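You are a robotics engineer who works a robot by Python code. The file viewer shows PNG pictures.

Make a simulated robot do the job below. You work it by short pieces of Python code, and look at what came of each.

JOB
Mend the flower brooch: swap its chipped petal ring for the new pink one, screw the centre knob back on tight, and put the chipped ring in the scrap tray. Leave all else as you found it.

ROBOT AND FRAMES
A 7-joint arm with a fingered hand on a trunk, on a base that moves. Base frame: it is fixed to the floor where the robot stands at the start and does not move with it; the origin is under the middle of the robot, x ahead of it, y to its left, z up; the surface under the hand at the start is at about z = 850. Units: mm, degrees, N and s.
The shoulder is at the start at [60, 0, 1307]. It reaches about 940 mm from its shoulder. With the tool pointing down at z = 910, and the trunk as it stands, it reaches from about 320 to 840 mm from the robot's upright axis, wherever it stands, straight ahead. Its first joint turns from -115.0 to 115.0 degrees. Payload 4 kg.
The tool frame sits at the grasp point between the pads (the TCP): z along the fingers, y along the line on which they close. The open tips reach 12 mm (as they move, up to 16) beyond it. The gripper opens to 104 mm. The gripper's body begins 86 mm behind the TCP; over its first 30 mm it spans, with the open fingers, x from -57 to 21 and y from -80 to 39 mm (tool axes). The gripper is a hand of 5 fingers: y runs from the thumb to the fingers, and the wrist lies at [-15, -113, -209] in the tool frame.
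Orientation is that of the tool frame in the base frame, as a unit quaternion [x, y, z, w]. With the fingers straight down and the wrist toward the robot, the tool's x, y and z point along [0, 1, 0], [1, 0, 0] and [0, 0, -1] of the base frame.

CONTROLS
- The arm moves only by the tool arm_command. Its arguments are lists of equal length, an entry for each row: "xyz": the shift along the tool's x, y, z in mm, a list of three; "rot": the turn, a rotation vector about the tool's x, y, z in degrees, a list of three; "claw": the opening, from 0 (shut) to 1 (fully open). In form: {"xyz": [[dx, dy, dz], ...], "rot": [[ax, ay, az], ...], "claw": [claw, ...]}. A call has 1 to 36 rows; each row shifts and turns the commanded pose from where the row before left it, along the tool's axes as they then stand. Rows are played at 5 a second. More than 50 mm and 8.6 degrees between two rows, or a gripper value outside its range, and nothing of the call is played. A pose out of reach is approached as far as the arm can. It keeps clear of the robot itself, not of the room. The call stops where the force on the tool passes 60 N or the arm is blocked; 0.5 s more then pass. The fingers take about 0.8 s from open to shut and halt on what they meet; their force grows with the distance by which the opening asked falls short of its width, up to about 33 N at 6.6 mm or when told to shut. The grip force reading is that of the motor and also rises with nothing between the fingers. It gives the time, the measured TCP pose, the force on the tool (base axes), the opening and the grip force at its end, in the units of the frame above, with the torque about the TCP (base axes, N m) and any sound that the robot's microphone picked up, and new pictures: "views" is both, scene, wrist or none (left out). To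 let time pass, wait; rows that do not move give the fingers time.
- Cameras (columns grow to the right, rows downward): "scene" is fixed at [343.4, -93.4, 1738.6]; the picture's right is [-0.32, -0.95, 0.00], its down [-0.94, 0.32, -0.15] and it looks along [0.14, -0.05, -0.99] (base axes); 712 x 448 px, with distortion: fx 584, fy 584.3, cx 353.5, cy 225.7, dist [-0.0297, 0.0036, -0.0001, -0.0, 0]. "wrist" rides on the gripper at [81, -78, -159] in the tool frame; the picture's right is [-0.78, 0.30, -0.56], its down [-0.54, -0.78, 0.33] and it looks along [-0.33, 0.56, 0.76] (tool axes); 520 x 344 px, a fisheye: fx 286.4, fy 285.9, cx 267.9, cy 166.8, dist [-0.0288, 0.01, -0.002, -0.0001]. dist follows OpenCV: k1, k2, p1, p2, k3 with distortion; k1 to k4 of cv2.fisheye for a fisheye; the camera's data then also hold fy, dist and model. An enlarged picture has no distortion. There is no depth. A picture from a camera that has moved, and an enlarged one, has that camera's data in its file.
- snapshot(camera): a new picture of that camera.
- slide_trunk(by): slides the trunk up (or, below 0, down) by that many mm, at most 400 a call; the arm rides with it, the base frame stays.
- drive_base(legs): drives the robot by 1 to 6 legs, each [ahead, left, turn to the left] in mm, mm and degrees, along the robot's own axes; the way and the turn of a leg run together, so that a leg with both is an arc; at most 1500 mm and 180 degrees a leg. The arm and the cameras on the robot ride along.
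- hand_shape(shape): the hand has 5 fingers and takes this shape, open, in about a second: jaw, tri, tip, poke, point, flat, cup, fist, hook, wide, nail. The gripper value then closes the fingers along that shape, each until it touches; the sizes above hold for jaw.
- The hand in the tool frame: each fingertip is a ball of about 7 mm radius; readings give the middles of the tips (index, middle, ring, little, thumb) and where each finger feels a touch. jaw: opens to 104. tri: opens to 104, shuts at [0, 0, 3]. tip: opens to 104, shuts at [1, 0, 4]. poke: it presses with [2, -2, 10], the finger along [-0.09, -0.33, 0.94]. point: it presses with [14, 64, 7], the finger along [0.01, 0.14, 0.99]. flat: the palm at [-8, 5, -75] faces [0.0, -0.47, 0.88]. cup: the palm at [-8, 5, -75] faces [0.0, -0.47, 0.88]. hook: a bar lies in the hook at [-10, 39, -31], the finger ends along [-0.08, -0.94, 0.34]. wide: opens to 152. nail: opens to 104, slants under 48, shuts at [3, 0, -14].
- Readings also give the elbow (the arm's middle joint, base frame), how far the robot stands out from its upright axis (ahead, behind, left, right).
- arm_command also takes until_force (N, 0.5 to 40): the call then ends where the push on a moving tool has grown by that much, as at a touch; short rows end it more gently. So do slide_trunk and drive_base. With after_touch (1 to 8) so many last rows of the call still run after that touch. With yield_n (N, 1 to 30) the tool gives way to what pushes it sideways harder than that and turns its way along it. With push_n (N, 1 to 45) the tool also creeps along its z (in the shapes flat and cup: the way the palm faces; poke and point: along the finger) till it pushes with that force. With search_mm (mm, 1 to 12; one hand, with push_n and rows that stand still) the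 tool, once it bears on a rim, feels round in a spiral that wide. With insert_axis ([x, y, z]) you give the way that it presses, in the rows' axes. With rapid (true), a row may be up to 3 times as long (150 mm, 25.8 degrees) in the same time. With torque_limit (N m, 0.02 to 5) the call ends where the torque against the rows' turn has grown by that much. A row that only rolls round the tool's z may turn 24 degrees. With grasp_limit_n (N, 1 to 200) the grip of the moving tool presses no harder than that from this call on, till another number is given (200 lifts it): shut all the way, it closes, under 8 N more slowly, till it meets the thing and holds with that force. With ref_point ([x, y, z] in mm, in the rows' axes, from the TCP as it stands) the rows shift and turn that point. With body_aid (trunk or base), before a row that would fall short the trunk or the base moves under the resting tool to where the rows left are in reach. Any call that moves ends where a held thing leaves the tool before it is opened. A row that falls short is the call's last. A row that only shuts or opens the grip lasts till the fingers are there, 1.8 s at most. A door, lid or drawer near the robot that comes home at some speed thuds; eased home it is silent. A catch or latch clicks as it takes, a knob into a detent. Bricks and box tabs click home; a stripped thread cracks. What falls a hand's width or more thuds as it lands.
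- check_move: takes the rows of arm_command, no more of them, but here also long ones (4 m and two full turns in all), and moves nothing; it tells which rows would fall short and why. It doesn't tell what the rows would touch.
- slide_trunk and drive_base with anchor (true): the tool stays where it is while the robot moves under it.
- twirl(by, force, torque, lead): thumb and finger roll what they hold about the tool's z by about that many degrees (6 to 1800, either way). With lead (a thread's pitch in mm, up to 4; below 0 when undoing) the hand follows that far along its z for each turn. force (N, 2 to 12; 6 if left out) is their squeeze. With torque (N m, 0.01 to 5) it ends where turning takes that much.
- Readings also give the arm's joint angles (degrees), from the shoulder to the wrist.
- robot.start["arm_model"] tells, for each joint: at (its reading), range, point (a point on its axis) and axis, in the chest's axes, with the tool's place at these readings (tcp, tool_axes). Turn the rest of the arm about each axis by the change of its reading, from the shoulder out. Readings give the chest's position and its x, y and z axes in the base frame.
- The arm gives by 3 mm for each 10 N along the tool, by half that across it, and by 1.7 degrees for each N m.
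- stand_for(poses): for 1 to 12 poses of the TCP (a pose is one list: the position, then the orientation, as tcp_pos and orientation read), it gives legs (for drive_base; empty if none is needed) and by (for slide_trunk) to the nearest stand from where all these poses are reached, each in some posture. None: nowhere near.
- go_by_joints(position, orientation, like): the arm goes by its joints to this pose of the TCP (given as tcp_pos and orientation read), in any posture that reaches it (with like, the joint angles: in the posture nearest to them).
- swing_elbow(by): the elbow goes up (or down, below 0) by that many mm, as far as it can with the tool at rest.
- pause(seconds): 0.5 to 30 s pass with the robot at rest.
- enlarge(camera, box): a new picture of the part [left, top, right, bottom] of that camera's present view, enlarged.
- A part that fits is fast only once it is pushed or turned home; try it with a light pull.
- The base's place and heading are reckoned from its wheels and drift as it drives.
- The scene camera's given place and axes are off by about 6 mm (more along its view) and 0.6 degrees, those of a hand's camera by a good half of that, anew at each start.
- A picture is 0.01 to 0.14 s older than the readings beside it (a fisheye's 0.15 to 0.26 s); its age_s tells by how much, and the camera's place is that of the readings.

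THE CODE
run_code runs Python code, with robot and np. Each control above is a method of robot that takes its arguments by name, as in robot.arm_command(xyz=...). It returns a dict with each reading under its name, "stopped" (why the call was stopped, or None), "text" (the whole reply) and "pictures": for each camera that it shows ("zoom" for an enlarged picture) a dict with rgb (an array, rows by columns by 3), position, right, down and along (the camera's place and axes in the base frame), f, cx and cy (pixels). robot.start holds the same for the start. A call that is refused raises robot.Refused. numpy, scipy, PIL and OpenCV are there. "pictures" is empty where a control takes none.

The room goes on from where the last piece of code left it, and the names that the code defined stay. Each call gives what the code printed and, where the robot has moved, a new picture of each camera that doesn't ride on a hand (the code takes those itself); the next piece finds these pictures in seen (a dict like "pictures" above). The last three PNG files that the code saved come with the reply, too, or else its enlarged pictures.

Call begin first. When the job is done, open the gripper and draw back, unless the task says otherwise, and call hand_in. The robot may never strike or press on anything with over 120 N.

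Request:
begin()

```text
The code runs in /workdir/runs/start0.
t: 0.0
tcp_pos: [423.1, -394.5, 1041.8]
orientation: [0.707, 0.707, 0.0, 0.0]
contact_force: [-0.2, -1.1, 0.4]
wrist_torque: [0.03, 0.0, -0.01]
width: 103.5
grip_force: 0.0
shape: jaw
fingertips: [[6.1, 58.2, 2.9], [-11.4, 58.5, 4.2], [-27.9, 59.1, 0.2], [-42.5, 57.4, -18.8], [0.2, -58.8, 2.5]]
joint angles: [73.4, 52.0, 20.4, 93.1, 42.9, 24.7, -100.5]
elbow: [140.8, -265.9, 1521.5]
trunk travel left (down, up): [-887.0, 103.0]
robot x, y, heading: [1.6, -1.2, -0.2]
stands out: [499.0, 276.0, 276.0, 461.0]
chest position: [1.4, -1.2, 1306.7]
chest axes: [[1.0, 0.0, -0.0009], [0.0, 1.0, 0.0011], [0.0009, -0.0011, 1.0]]
at 0 s; pictures: scene
```

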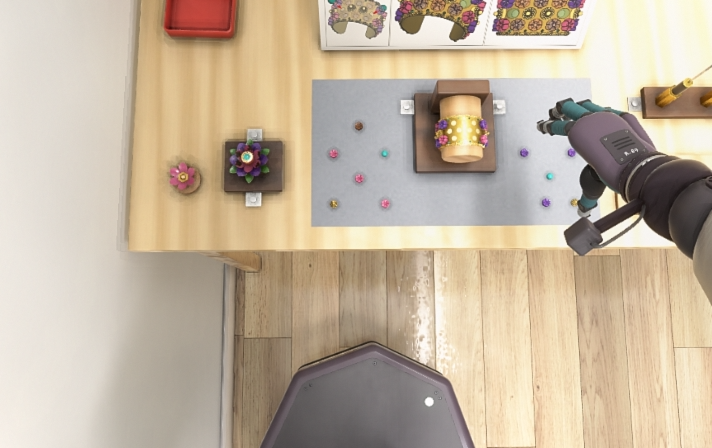

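```python
import numpy as np
from PIL import Image
print(robot.start.keys())
print({k:(v if k!='rgb' else v.shape) for k,v in robot.start['pictures']['scene'].items()})
print(robot.start['arm_model'])
r=robot.enlarge(camera='scene',box=[150,115,300,225])
print({k:(v if k!='rgb' else v.shape) for k,v in r['pictures']['zoom'].items()})
r=robot.enlarge(camera='scene',box=[215,130,285,200])
r=robot.enlarge(camera='scene',box=[155,145,220,210])
```

```text
dict_keys(['stopped', 'text', 't', 'tcp_pos', 'orientation', 'contact_force', 'wrist_torque', 'width', 'grip_force', 'shape', 'fingertips', 'joint angles', 'elbow', 'trunk travel left (down, up)', 'robot x, y, heading', 'stands out', 'chest position', 'chest axes', 'pictures', 'arm_model'])
{'position': array([ 343.4,  -93.4, 1738.6]), 'right': array([-0.3245, -0.9459,  0.    ]), 'down': array([-0.9353,  0.3208, -0.1494]), 'along': array([ 0.1413, -0.0485, -0.9888]), 'f': 584.0, 'cx': 353.5, 'cy': 225.7, 'fy': 584.3, 'dist': array([-0.0297,  0.0036, -0.0001, -0.    ,  0.    ]), 'model': 'radial', 'age_s': 0.025, 'rgb': (448, 712, 3)}
{'at': [73.36, 52.01, 20.36, 93.14, 42.87, 24.73, -100.53], 'range': [[-112.0, 112.0], [-18.0, 155.0], [-147.0, 147.0], [2.0, 152.0], [-164.0, 164.0], [-115.0, 115.0], [-172.0, 172.0]], 'point': [[59.0, 1.3, -99.8], [58.9, 1.4, 0.2], [82.5, -77.8, 64.9], [137.7, -262.7, 215.9], [192.1, -308.8, 129.6], [307.8, -406.9, -53.8], [350.0, -407.0, -109.7]], 'axis': [[0.0009, -0.0011, -1.0], [0.9581, 0.2863, 0.0005], [0.2251, -0.7545, 0.6165], [0.8367, 0.4739, 0.2744], [0.4861, -0.4121, -0.7706], [0.7848, -0.1822, 0.5924], [0.6024, -0.0008, -0.7982]], 'slides': [False, False, False, False, False, False, False], 'tcp': [421.4, -392.1, -262.9], 'tool_axes': [[-0.0001, 1.0, -0.0011], [1.0, 0.0001, 0.0007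], [0.0007, -0.0011, -1.0]]}
{'position': array([ 343.4,  -93.4, 1738.6]), 'right': array([-0.3245, -0.9459,  0.    ]), 'down': array([-0.9353,  0.3208, -0.1494]), 'along': array([ 0.1413, -0.0485, -0.9888]), 'f': 2373.8, 'cx': 880.3, 'cy': 451.6, 'age_s': 0.025, 'rgb': (449, 712, 3)}
at 0 s; pictures: 002_zoom.png, 003_zoom.png, 004_zoom.png
```

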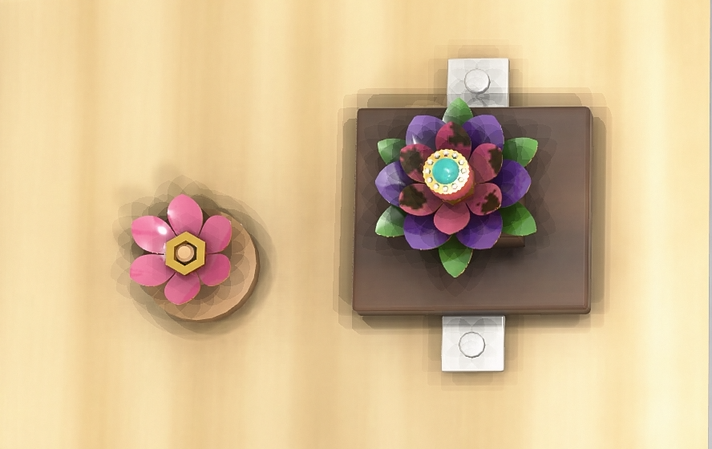

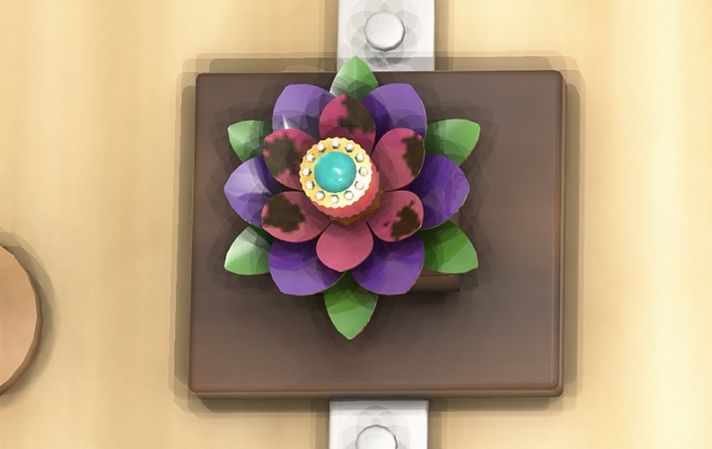

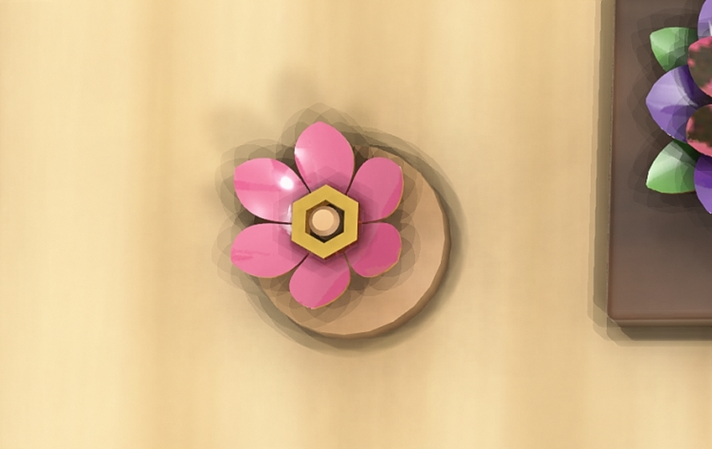

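```python
r=robot.enlarge(camera='scene',box=[130,0,330,125])
r=robot.enlarge(camera='scene',box=[300,0,712,250])
r=robot.snapshot(camera='wrist')
print({k:(v if k!='rgb' else v.shape) for k,v in r['pictures']['wrist'].items()})
Image.fromarray(r['pictures']['wrist']['rgb']).resize((1040,688)).save('w.png')
```

```text
{'position': array([ 345.2, -312.8, 1201.6]), 'right': array([ 0.2973, -0.7764,  0.5557]), 'down': array([-0.7763, -0.5354, -0.3327]), 'along': array([ 0.5559, -0.3325, -0.7619]), 'f': 286.4, 'cx': 267.9, 'cy': 166.8, 'fy': 285.9, 'dist': array([-0.0288,  0.01  , -0.002 , -0.0001]), 'model': 'fisheye', 'age_s': 0.236, 'rgb': (344, 520, 3)}
at 0 s; pictures: w.png
```

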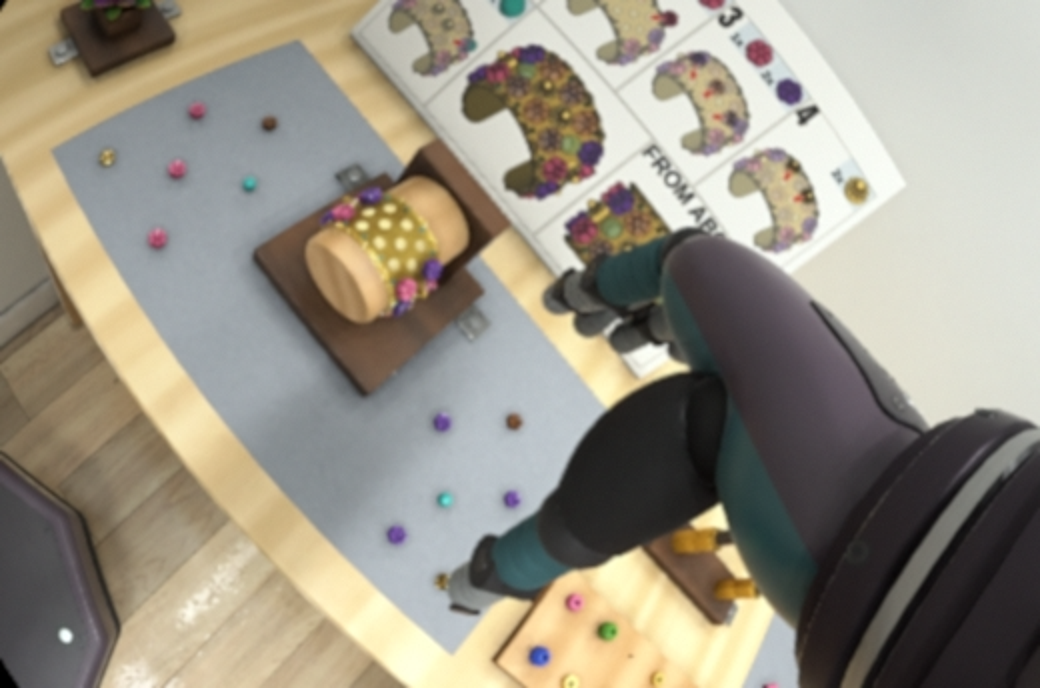

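```python
import cv2, os
from scipy.spatial.transform import Rotation as Rot
print(os.listdir('.'))
def ray(p,u,v):
    m=p.get('model')
    if m=='fisheye':
        K=np.array([[p['f'],0,p['cx']],[0,p['fy'],p['cy']],[0,0,1.]])
        x,y=cv2.fisheye.undistortPoints(np.array([[[u,v]]],float),K,np.array(p['dist'],float)).ravel()
    elif m=='radial':
        K=np.array([[p['f'],0,p['cx']],[0,p['fy'],p['cy']],[0,0,1.]])
        x,y=cv2.undistortPoints(np.array([[[u,v]]],float),K,np.array(p['dist'],float)).ravel()
    else:
        x=(u-p['cx'])/p['f']; y=(v-p['cy'])/p['f']
    d=x*np.array(p['right'])+y*np.array(p['down'])+np.array(p['along'])
    return np.array(p['position'],float), d/np.linalg.norm(d)
def onz(p,u,v,z):
    o,d=ray(p,u,v); return o+d*(z-o[2])/d[2]
def proj(p,X):
    X=np.array(X,float)-p['position']
    c=np.array([X@p['right'],X@p['down'],X@p['along']])
    m=p.get('model')
    if m=='fisheye':
        K=np.array([[p['f'],0,p['cx']],[0,p['fy'],p['cy']],[0,0,1.]])
        return cv2.fisheye.projectPoints(c.reshape(1,1,3),np.zeros(3),np.zeros(3),K,np.array(p['dist'],float))[0].ravel()
    if m=='radial':
        K=np.array([[p['f'],0,p['cx']],[0,p['fy'],p['cy']],[0,0,1.]])
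        return cv2.projectPoints(c.reshape(1,1,3),np.zeros(3),np.zeros(3),K,np.array(p['dist'],float))[0].ravel()
    return np.array([p['f']*c[0]/c[2]+p['cx'],p['f']*c[1]/c[2]+p['cy']])
def tri(rays):
    A=np.zeros((3,3));b=np.zeros(3)
    for o,d in rays:
        M=np.eye(3)-np.outer(d,d);A+=M;b+=M@o
    X=np.linalg.solve(A,b)
    return X,[float(np.linalg.norm(np.cross(X-o,d))) for o,d in rays]
S=robot.start['pictures']['scene']
for n,(u,v,z) in dict(knob=(248,157,920),ring=(183,177,890),tray=(200,15,850),c1=(128,250,850),c2=(700,248,850),c3=(140,0,850),blk=(253,166,860),cuff=(462,130,900),card1=(320,50,850),card2=(582,48,850)).items():
    print(n,onz(S,u,v,z).round(1))
r=robot.enlarge(camera='scene',box=[130,0,330,125])
r=robot.enlarge(camera='scene',box=[300,0,712,250])
```

```text
['now.json', '.link', '.new', '.mark', 'w.png', '.shown', 'printed.txt', 'pics']
knob [604.8 -21.9 920. ]
ring [616.7  81.8 890. ]
tray [881.8 -12.4 850. ]
c1 [547.1 202.9 850. ]
c2 [ 263.6 -632.3  850. ]
c3 [940.3  73.9 850. ]
blk [607.7 -19.7 860. ]
cuff [ 547.2 -334.5  900. ]
card1 [ 759.5 -178.9  850. ]
card2 [ 626.  -582.9  850. ]
at 0 s; pictures: 008_zoom.png, 009_zoom.png
```

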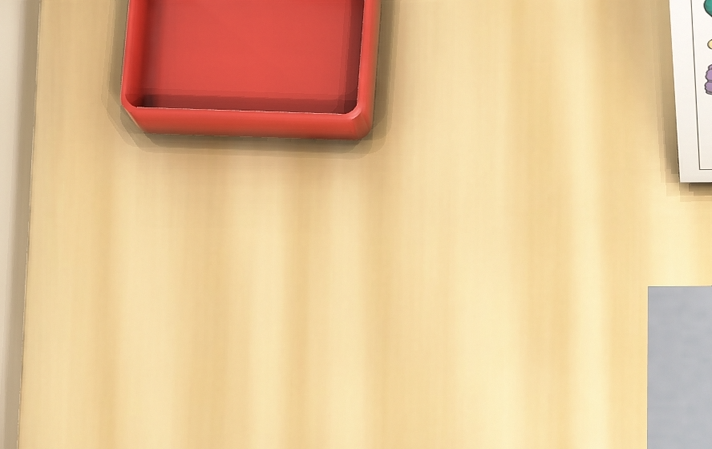

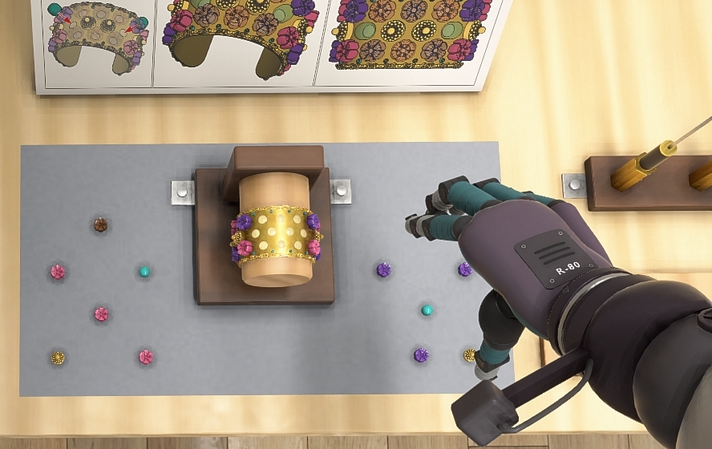

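```python
last=robot.start
def upd(r):
    global last
    last=r; return r
def pose():
    return np.array(last['tcp_pos'],float), Rot.from_quat(last['orientation'])
R0=Rot.from_matrix(np.array([[0,1,0],[1,0,0],[0,0,-1.]]).T)
def Ryaw(a): return Rot.from_euler('z',a,degrees=True)*R0
claw=1.0
def rows_to(P,R=None,step=40,rstep=7,c=None,p0=None,r0=None,n=None):
    p,r=pose()
    if p0 is not None: p=np.array(p0,float)
    if r0 is not None: r=r0
    if R is None: R=r
    P=np.array(P,float)
    rv=(r.inv()*R).as_rotvec()
    if n is None: n=int(max(1,np.ceil(np.linalg.norm(P-p)/step),np.ceil(np.degrees(np.linalg.norm(rv))/rstep)))
    xyz=[];rot=[]
    for i in range(n):
        ri=r*Rot.from_rotvec(rv*i/n)
        xyz.append([float(v) for v in ri.inv().apply((P-p)/n)]); rot.append([float(v) for v in np.degrees(rv/n)])
    return dict(xyz=xyz,rot=rot,claw=[claw if c is None else c]*n)
def brief(r):
    R=Rot.from_quat(r['orientation'])
    e=(R*R0.inv()).as_euler('ZYX',degrees=True)
    print('t',r['t'],'tcp',r['tcp_pos'],'ypr',e.round(1),'F',r['contact_force'],'T',r['wrist_torque'],'w',r['width'],'g',r['grip_force'],'stop',r['stopped'])
def move(P,R=None,step=40,rstep=7,c=None,quiet=False,**kw):
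    global claw
    if c is not None: claw=c
    rows=rows_to(P,R,step,rstep)
    n=len(rows['xyz'])
    for i in range(0,n,36):
        r=upd(robot.arm_command(**{k:v[i:i+36] for k,v in rows.items()},**kw))
        if r['stopped']: break
    if not quiet: brief(r)
    return r
print(robot.check_move(**rows_to([570,-20,1042],R0))['text'])
r=move([570,-20,1042],R0)
print(r['text'])
W=[]
def wsnap(name='w.png',s=2):
    r=robot.snapshot(camera='wrist'); p=r['pictures']['wrist']
    Image.fromarray(p['rgb']).resize((520*s,344*s),Image.BICUBIC).save(name); return p
w=wsnap()
```

```text
every row is in reach
fingertips at the last pose, as now bent (base frame): [[628.0, -13.0, 1040.0], [629.0, -30.0, 1039.0], [629.0, -47.0, 1043.0], [627.0, -62.0, 1062.0], [511.0, -19.0, 1041.0]]
t 3.6 tcp [569.1, -19.3, 1041.5] ypr [0. 0. 0.] F [0.1, -0.4, 0.6] T [-0.01, 0.01, -0.02] w 103.5 g 0.1 stop None
t: 3.6
tcp_pos: [569.1, -19.3, 1041.5]
orientation: [0.707, 0.707, 0.0, 0.0]
contact_force: [0.1, -0.4, 0.6]
wrist_torque: [-0.01, 0.01, -0.02]
width: 103.5
grip_force: 0.1
shape: jaw
fingertips: [[6.1, 58.2, 2.9], [-11.4, 58.5, 4.2], [-27.9, 59.1, 0.2], [-42.5, 57.4, -18.8], [0.2, -58.8, 2.5]]
joint angles: [43.7, 56.7, 49.1, 110.3, 59.4, -28.6, -89.4]
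elbow: [269.2, -202.8, 1497.8]
joints allow a turn about the tool's z of: [340.0, -200.0]
trunk travel left (down, up): [-887.0, 103.0]
robot x, y, heading: [1.6, -1.2, -0.2]
stands out: [646.0, 276.0, 276.0, 284.0]
chest position: [1.6, -0.0, 1307.2]
chest axes: [[1.0, 0.0, -0.0015], [0.0, 1.0, 0.0001], [0.0015, -0.0001, 1.0]]
at 4 s; pictures: scene, w.png
```

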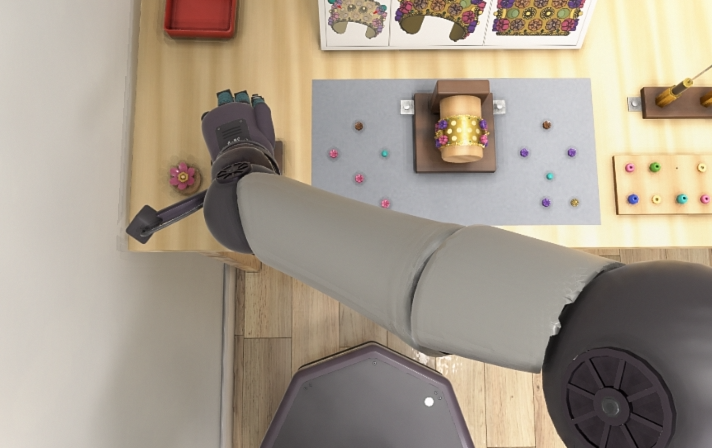

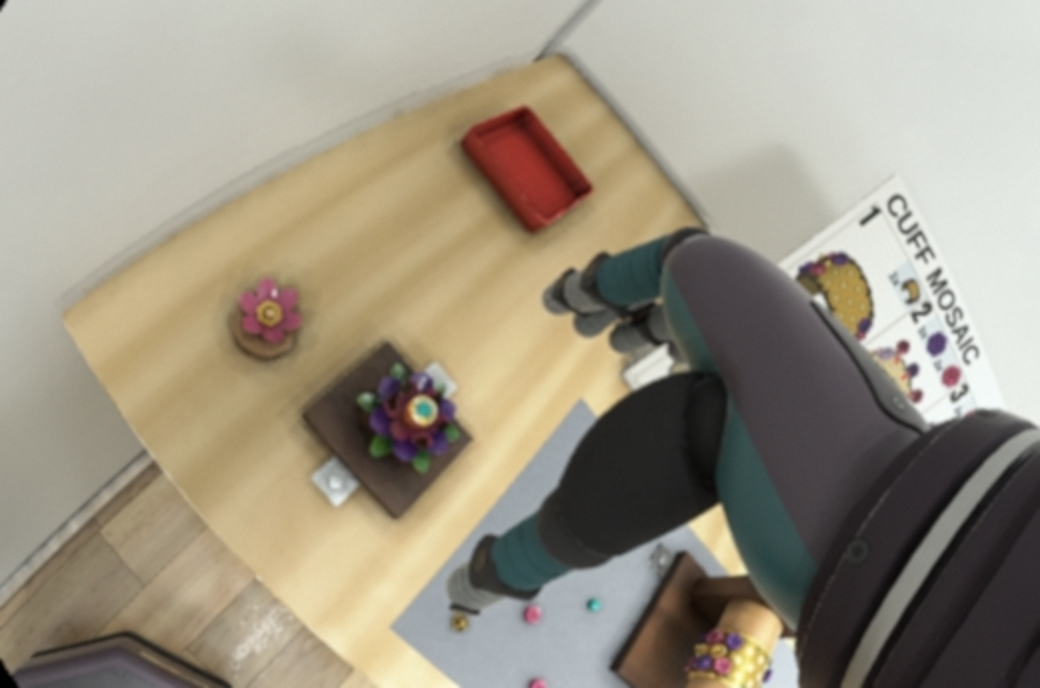

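```python
def wz(X,half=35,name=None,cam='wrist'):
    p=robot.snapshot(camera=cam)['pictures'][cam]
    u,v=proj(p,X)
    H,Wd=p['rgb'].shape[:2]
    hx=half*Wd/H
    box=[int(max(0,u-hx)),int(max(0,v-half)),int(min(Wd,u+hx)),int(min(H,v+half))]
    z=robot.enlarge(camera=cam,box=box)['pictures']['zoom']
    if name: Image.fromarray(z['rgb']).resize((z['rgb'].shape[1]*2,z['rgb'].shape[0]*2),Image.BICUBIC).save(name)
    return z
print(tri([ray(S,248,157),ray(w,424/2,410/2)]))
print(tri([ray(S,183,177),ray(w,270/2,313/2)]))
z1=wz([605,-22,920],35,'a.png')
z2=wz([617,82,885],30,'b.png')
print({k:(v if k!='rgb' else v.shape) for k,v in z1.items()})
```

```text
(array([613.39133689, -19.43285346, 907.05128275]), [4.4284492133161875, 4.428449213316391])
(array([617.89168654,  83.07788062, 897.34171004]), [4.197482082449042, 4.197482082449144])
{'position': array([ 492.1,   61.8, 1201.9]), 'right': array([ 0.2975, -0.7763,  0.5557]), 'down': array([-0.7755, -0.536 , -0.3336]), 'along': array([ 0.5569, -0.3318, -0.7614]), 'f': 1290.2, 'cx': 523.9, 'cy': 35.0, 'age_s': 0.236, 'rgb': (520, 520, 3)}
at 4 s; pictures: a.png, b.png
```

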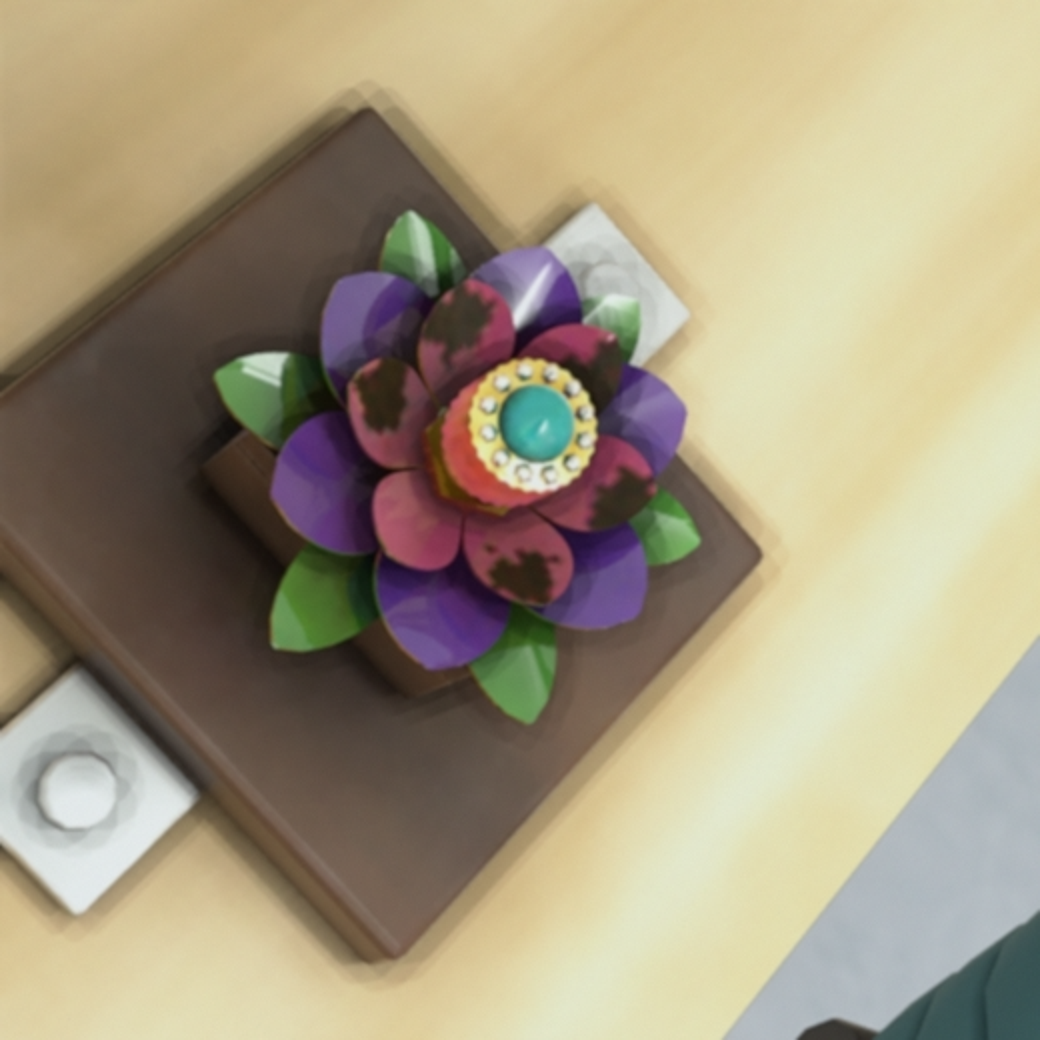

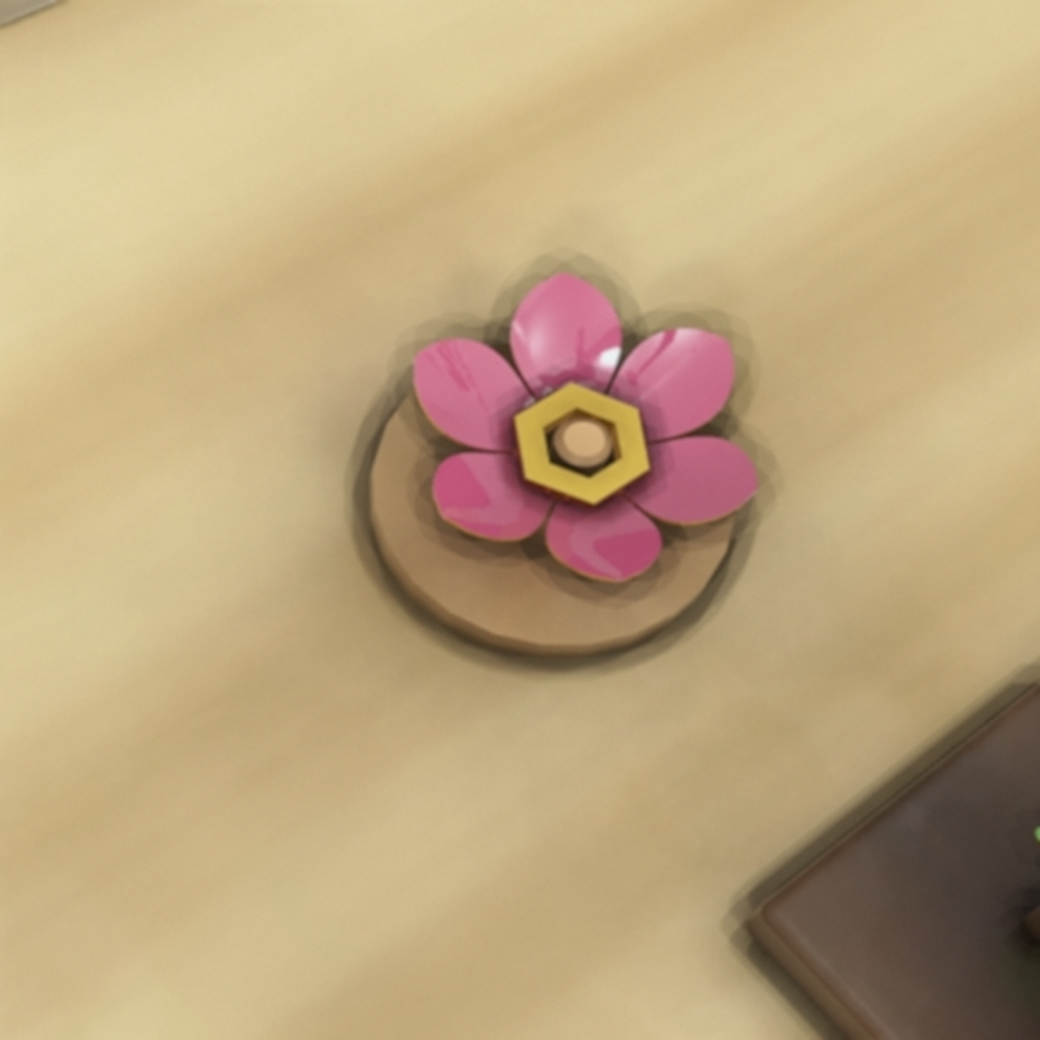

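```python
KN=np.array([610,-20,912.]); NR=np.array([617,83,895.])
views=[]
def rec(half=28):
    p,R=pose()
    a=wz(KN,half); b=wz(NR,half)
    views.append(dict(p=p,R=R,kn=a,nr=b))
views.append(dict(p=pose()[0],R=pose()[1],kn=z1,nr=z2))
for P,y in [([605,-20,990],0),([605,0,990],45),([610,20,990],90),([600,-40,990],-35)]:
    print(robot.check_move(**rows_to(P,Ryaw(y)))['text'].split('\n')[0])
    r=move(P,Ryaw(y)); print(r['joint angles'],r['elbow'])
    robot.pause(seconds=0.5); upd(robot.pause(seconds=0.5))
    rec()
def sheet(ims,name,cols=3,size=520):
    rows=int(np.ceil(len(ims)/cols))
    S_=Image.new('RGB',(cols*size,rows*size))
    for i,im in enumerate(ims):
        I=Image.fromarray(im); I.thumbnail((size,size)) if max(I.size)>size else None
        S_.paste(I,((i%cols)*size,(i//cols)*size))
    S_.save(name)
sheet([v['kn']['rgb'] for v in views[1:]],'a.png',2)
sheet([v['nr']['rgb'] for v in views[1:]],'b.png',2)
```

```text
every row is in reach
t 4.6 tcp [605.6, -20.1, 989.7] ypr [0.  0.2 0. ] F [0.1, -0.3, -0.4] T [-0.01, -0.04, 0.0] w 103.6 g 0.0 stop None
[39.4, 66.5, 45.9, 101.1, 54.7, -28.9, -89.4] [306.7, -203.6, 1447.5]
every row is in reach
t 7.4 tcp [605.6, -0.3, 992.5] ypr [45.   0.   0.4] F [-0.3, 0.2, -0.4] T [-0.02, 0.0, 0.02] w 103.6 g 0.0 stop None
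[23.9, 58.7, 17.9, 90.5, 52.6, 21.6, -109.5] [334.7, -118.0, 1486.0]
every row is in reach
t 10.3 tcp [609.5, 20.5, 988.0] ypr [90.   0.3 -0.1] F [-0.2, -0.2, -0.2] T [0.0, 0.03, -0.01] w 103.6 g 0.1 stop None
[16.4, 67.1, 12.4, 68.5, 30.2, 56.1, -120.4] [367.3, -91.5, 1446.1]
every row is in reach
t 15.4 tcp [600.0, -40.2, 990.4] ypr [-35.1  -0.2  -0.2] F [0.1, -0.3, -0.2] T [-0.01, 0.0, -0.01] w 103.6 g 0.1 stop None
[37.9, 72.8, 53.9, 100.1, 59.6, -59.3, -67.5] [325.2, -203.6, 1409.1]
at 16 s; pictures: scene, a.png, b.png
```

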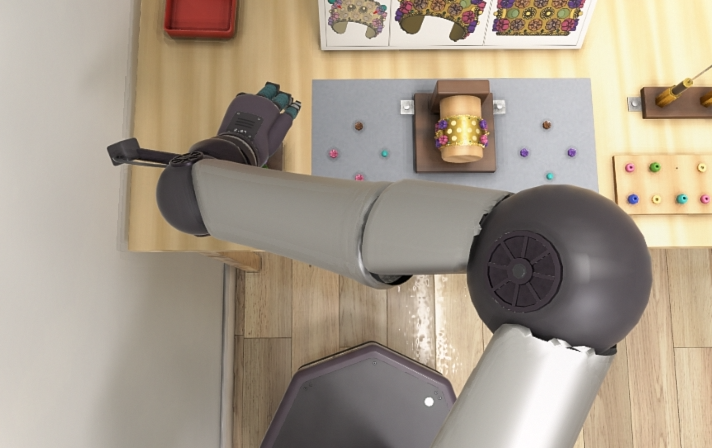

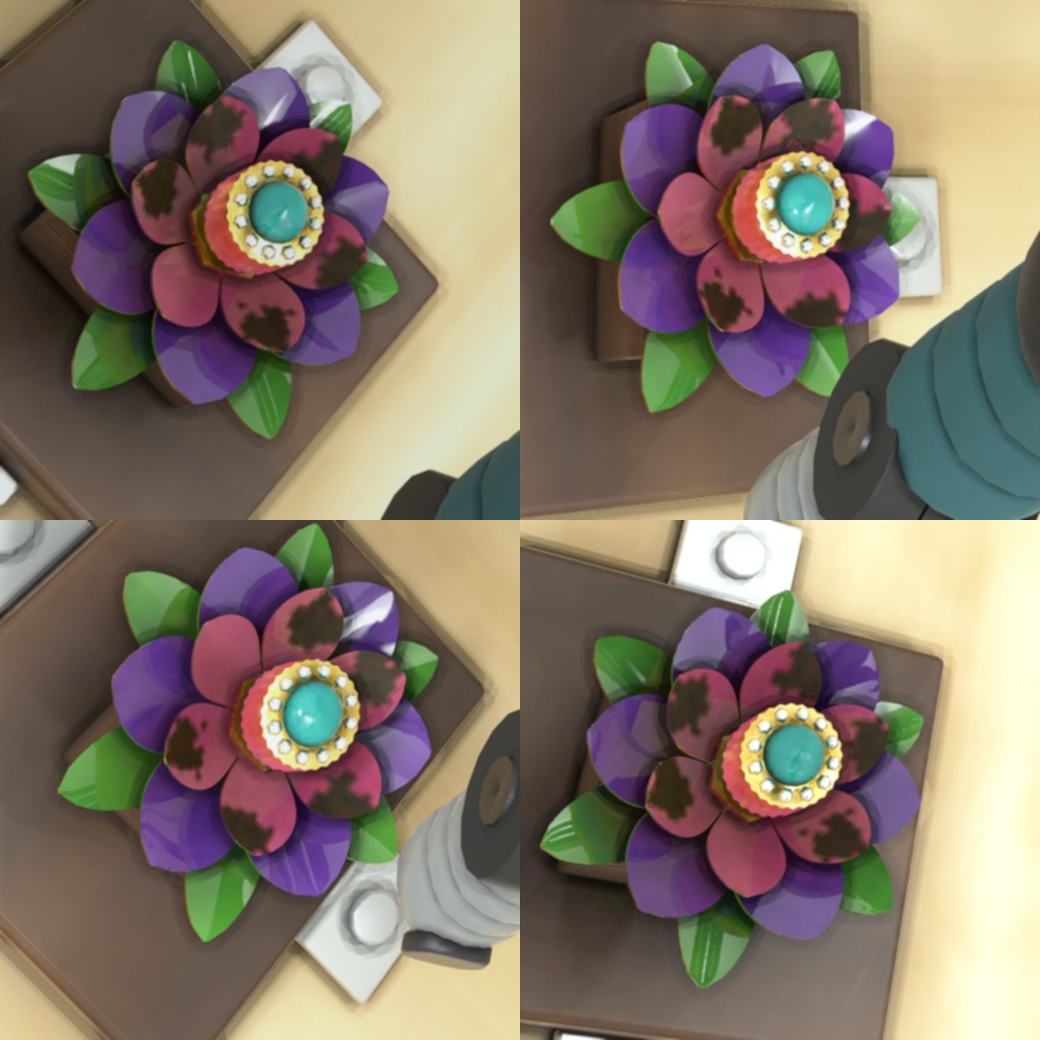

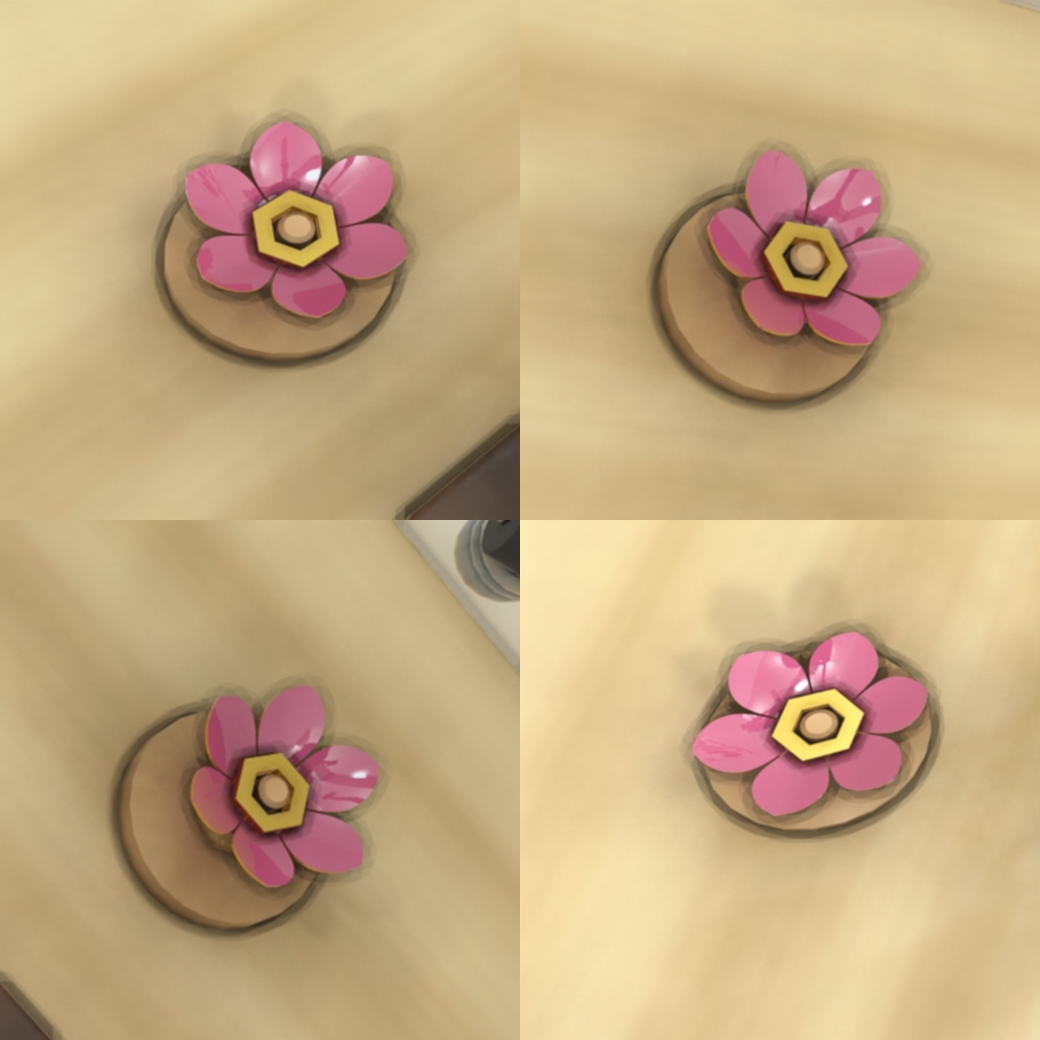

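```python
from scipy import ndimage as ndi
from scipy.optimize import least_squares
def hsv(im): return cv2.cvtColor(im,cv2.COLOR_RGB2HSV).astype(float)
def big(m):
    l,n=ndi.label(m)
    if n==0: return m
    s=ndi.sum(m,l,range(1,n+1)); return l==(1+np.argmax(s))
def turq(im):
    h=hsv(im); m=(h[...,0]>75)&(h[...,0]<100)&(h[...,1]>60)&(h[...,2]>110)
    m=ndi.binary_fill_holes(big(ndi.binary_opening(m,iterations=2)))
    ys,xs=np.nonzero(m); return np.array([xs.mean(),ys.mean()]),m
def polyfit6(m):
    c=max(cv2.findContours(m.astype(np.uint8),cv2.RETR_EXTERNAL,cv2.CHAIN_APPROX_NONE)[0],key=len)
    hull=cv2.convexHull(c)
    for e in np.arange(0.5,15,0.25):
        ap=cv2.approxPolyDP(hull,e,True)
        if len(ap)<=6: break
    ap=ap[:,0].astype(float); pts=c[:,0].astype(float); L=[]
    for i in range(len(ap)):
        a,b=ap[i],ap[(i+1)%len(ap)]; d=(b-a); l=np.linalg.norm(d); d/=l; nn=np.array([-d[1],d[0]])
        t=(pts-a)@d; s=(pts-a)@nn; q=pts[(t>0.15*l)&(t<0.85*l)&(abs(s)<4)]
        mu=q.mean(0); vv=np.linalg.svd(q-mu)[2][1]
        if vv@(mu-ap.mean(0))<0: vv=-vv
        L.append((vv,vv@mu+0.5))
    return np.array([np.linalg.solve(np.array([L[i-1][0],L[i][0]]),[L[i-1][1],L[i][1]]) for i in range(len(L))])
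def hexc(im):
    h=hsv(im); m=(h[...,0]>20)&(h[...,0]<32)&(h[...,1]>125)&(h[...,2]>150)
    m=ndi.binary_fill_holes(big(ndi.binary_opening(m,iterations=1)))
    return polyfit6(m)
ims=[]
for v in views:
    v['tc'],m=turq(v['kn']['rgb'])
    v['hex']=hexc(v['nr']['rgb'])
    im=v['nr']['rgb'].copy()
    for q in v['hex']: cv2.circle(im,tuple(int(round(t)) for t in q),2,(0,0,255),-1)
    ims.append(im); print(v['tc'].round(1),v['hex'].mean(0).round(1),len(v['hex']))
sheet(ims,'a.png',3)
print(tri([ray(v['kn'],*v['tc']) for v in views]))
print(tri([ray(v['nr'],*v['hex'].mean(0)) for v in views]))
for v in views:
    R=v['R'];z=v['kn']
    print(R.inv().apply(z['position']-v['p']).round(1),R.inv().apply(z['along']).round(4),R.inv().apply(z['right']).round(4))
```

```text
[268.9 211.3] [290.5 221.2] 6
[280.1 211.5] [295.6 227.8] 6
[455.1 474.9] [285.9 258.8] 6
[312.6 193.6] [272.5 271.4] 6
[274.8 234. ] [296.5 203.9] 6
(array([606.77939857, -20.77341411, 937.15043994]), [9.571355023440464, 10.450080661153287, 34.9913459687887, 6.520771144063958, 10.665896729669798])
(array([624.8352762 ,  86.16147652, 886.22314173]), [1.1756277652449438, 1.4664771302616162, 1.1882168165568137, 2.5247299154686598, 1.8642880411262888])
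[  81.1  -77.  -160.4] [-0.3318  0.5569  0.7614] [-0.7763  0.2975 -0.5557]
[  81.4  -78.1 -160.7] [-0.3341  0.5556  0.7614] [-0.7765  0.2957 -0.5564]
[  82.3  -79.4 -157.6] [-0.3365  0.5552  0.7606] [-0.7758  0.2945 -0.5581]
[  81.6  -78.2 -159.2] [-0.3346  0.5564  0.7604] [-0.7758  0.2954 -0.5575]
[  80.6  -78.8 -158.6] [-0.3318  0.5548  0.7629] [-0.7771  0.2978 -0.5544]
at 16 s; pictures: a.png
```

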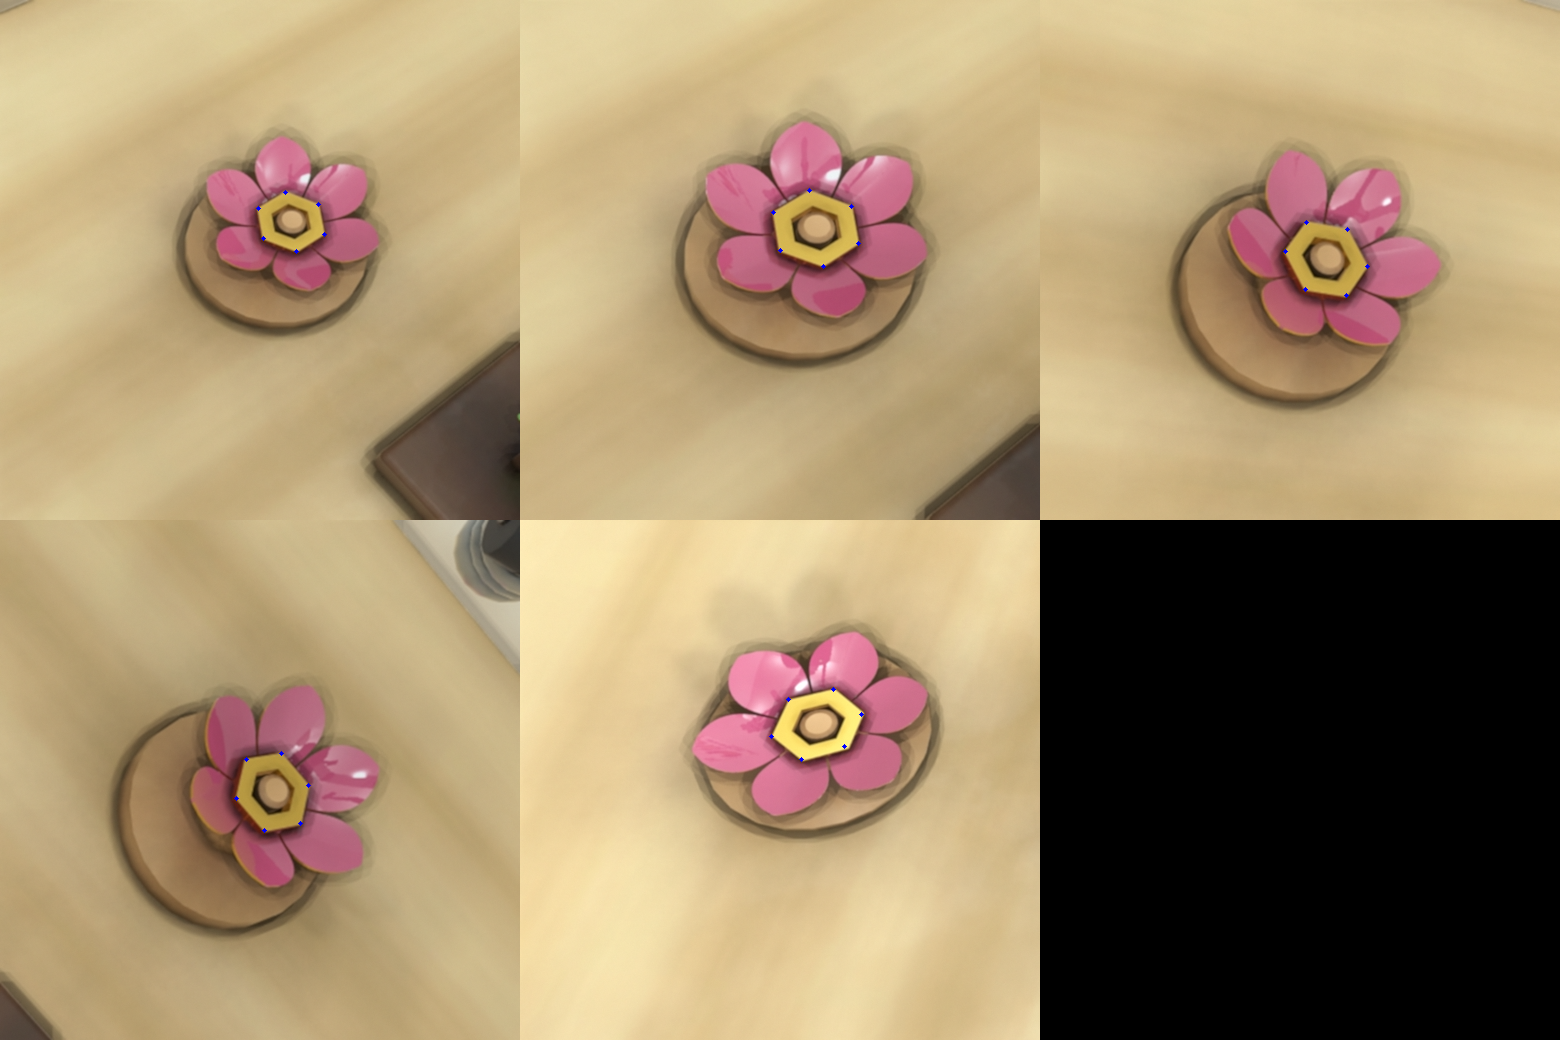

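```python
mounts=[]
def addmount(p,R,z):
    C=np.array([z['right'],z['down'],z['along']]).T
    mounts.append((R.inv().apply(z['position']-p),R.inv()*Rot.from_matrix(C)))
for v in views: addmount(v['p'],v['R'],v['kn'])
addmount(np.array(robot.start['tcp_pos']),Rot.from_quat(robot.start['orientation']),dict(position=np.array([345.2,-312.8,1201.6]),right=[0.2973,-0.7764,0.5557],down=[-0.7763,-0.5354,-0.3327],along=[0.5559,-0.3325,-0.7619]))
def setmount():
    global Mp,MR
    Mp=np.mean([m[0] for m in mounts],0); MR=Rot.concatenate([m[1] for m in mounts]).mean()
setmount(); print(Mp,MR.as_matrix().T)
def campose(z):
    C=Rot.from_matrix(np.array([z['right'],z['down'],z['along']]).T)
    R=C*MR.inv(); return z['position']-R.apply(Mp),R
def pose():
    z=robot.snapshot(camera='wrist')['pictures']['wrist']
    return campose(z)
def ypr(R): return (R*R0.inv()).as_euler('ZYX',degrees=True)
def brief(r):
    p,R=pose()
    print('t',r['t'],'tcp',p.round(1),'ypr',ypr(R).round(1),'F',r['contact_force'],'T',r['wrist_torque'],'w',r['width'],'g',r['grip_force'],'stop',r['stopped'])
def Rt(yaw,pitch=0,roll=0): return Rot.from_euler('ZYX',[yaw,pitch,roll],degrees=True)*R0
for v in views: print(campose(v['kn'])[0].round(1),ypr(campose(v['kn'])[1]).round(2))
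r=move([560,-20,1020],Ryaw(30))
for P,R in [([560,-20,1000],Rt(30,-35)),([540,-40,960],Rt(30,-55))]:
    c=robot.check_move(**rows_to(P,R)); print(c['text'])
    print('cam',np.array(P)+R.apply(Mp),'wrist',np.array(P)+R.apply([-15,-113,-209]))
```

```text
[  81.45192915  -78.24100824 -159.38457531] [[-0.77631827  0.29634566 -0.5563355 ]
 [-0.5348743  -0.77669611  0.33264491]
 [-0.33352575  0.55580788  0.76147106]]
[ 570.6  -19.4 1042.5] [ 0.11 -0.03  0.05]
[606.1 -20.1 991.1] [-0.05 -0.   -0.01]
[604.3  -1.  991. ] [44.84  0.06  0.34]
[609.5  20.8 987.8] [89.86  0.28 -0.18]
[599.2 -40.2 989.2] [-3.504e+01 -1.000e-02 -2.100e-01]
t 19.0 tcp [ 560.   -21.5 1020.7] ypr [30.2 -0.2 -0.2] F [-0.5, 0.7, 1.0] T [-0.01, -0.02, 0.04] w 103.6 g 0.1 stop None
every row is in reach
fingertips at the last pose, as now bent (base frame): [[600.0, 11.0, 1032.0], [609.0, -3.0, 1031.0], [616.0, -19.0, 1035.0], [612.0, -38.0, 1049.0], [519.0, -42.0, 965.0]]
cam [ 384.59797579  -27.21581945 1085.68300202] wrist [ 383.52012891 -139.21120916 1106.38863995]
every row is in reach
fingertips at the last pose, as now bent (base frame): [[568.0, -15.0, 1006.0], [578.0, -29.0, 1007.0], [583.0, -45.0, 1009.0], [576.0, -67.0, 1018.0], [512.0, -54.0, 911.0]]
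cam [347.34079079 -57.17925985 987.32795487] wrist [ 343.10335626 -170.99883834  987.31329419]
at 19 s; pictures: scene
```

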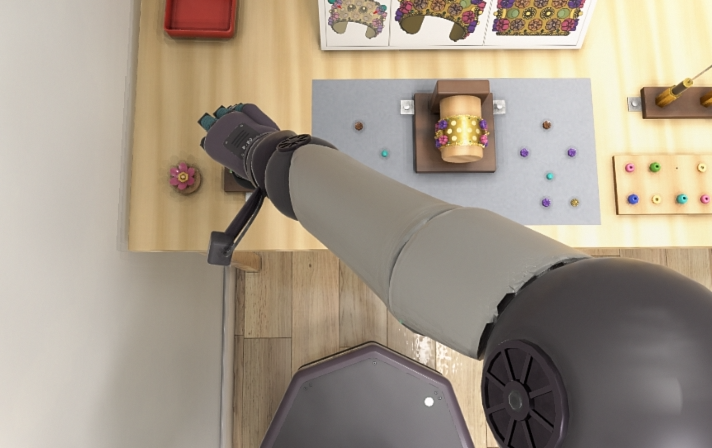

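```python
KN=np.array([617,-17,900.]); NR=np.array([625,86,884.])
def rec(half=28):
    a=wz(KN,half); b=wz(NR,half)
    p,R=campose(a); addmount(np.array(last['tcp_pos']),Rot.from_quat(last['orientation']),a)
    views.append(dict(p=p,R=R,kn=a,nr=b))
for P,R in [([560,-20,1000],Rt(30,-35)),([540,-40,960],Rt(30,-55))]:
    r=move(P,R); upd(robot.pause(seconds=0.6)); rec()
w=wsnap()
sheet([v[k]['rgb'] for v in views[-2:] for k in ('kn','nr')],'a.png',2)
```

```text
t 20.5 tcp [560.4 -20.3 999.8] ypr [ 29.5 -35.1   0.3] F [0.4, -0.1, -0.7] T [0.02, -0.01, 0.01] w 103.6 g 0.0 stop None
t 24.1 tcp [540.1 -39.1 961.2] ypr [ 30.5 -55.1  -0.2] F [-0.5, 0.5, 0.5] T [-0.02, -0.02, 0.03] w 103.6 g 0.2 stop None
at 25 s; pictures: scene, w.png, a.png
```

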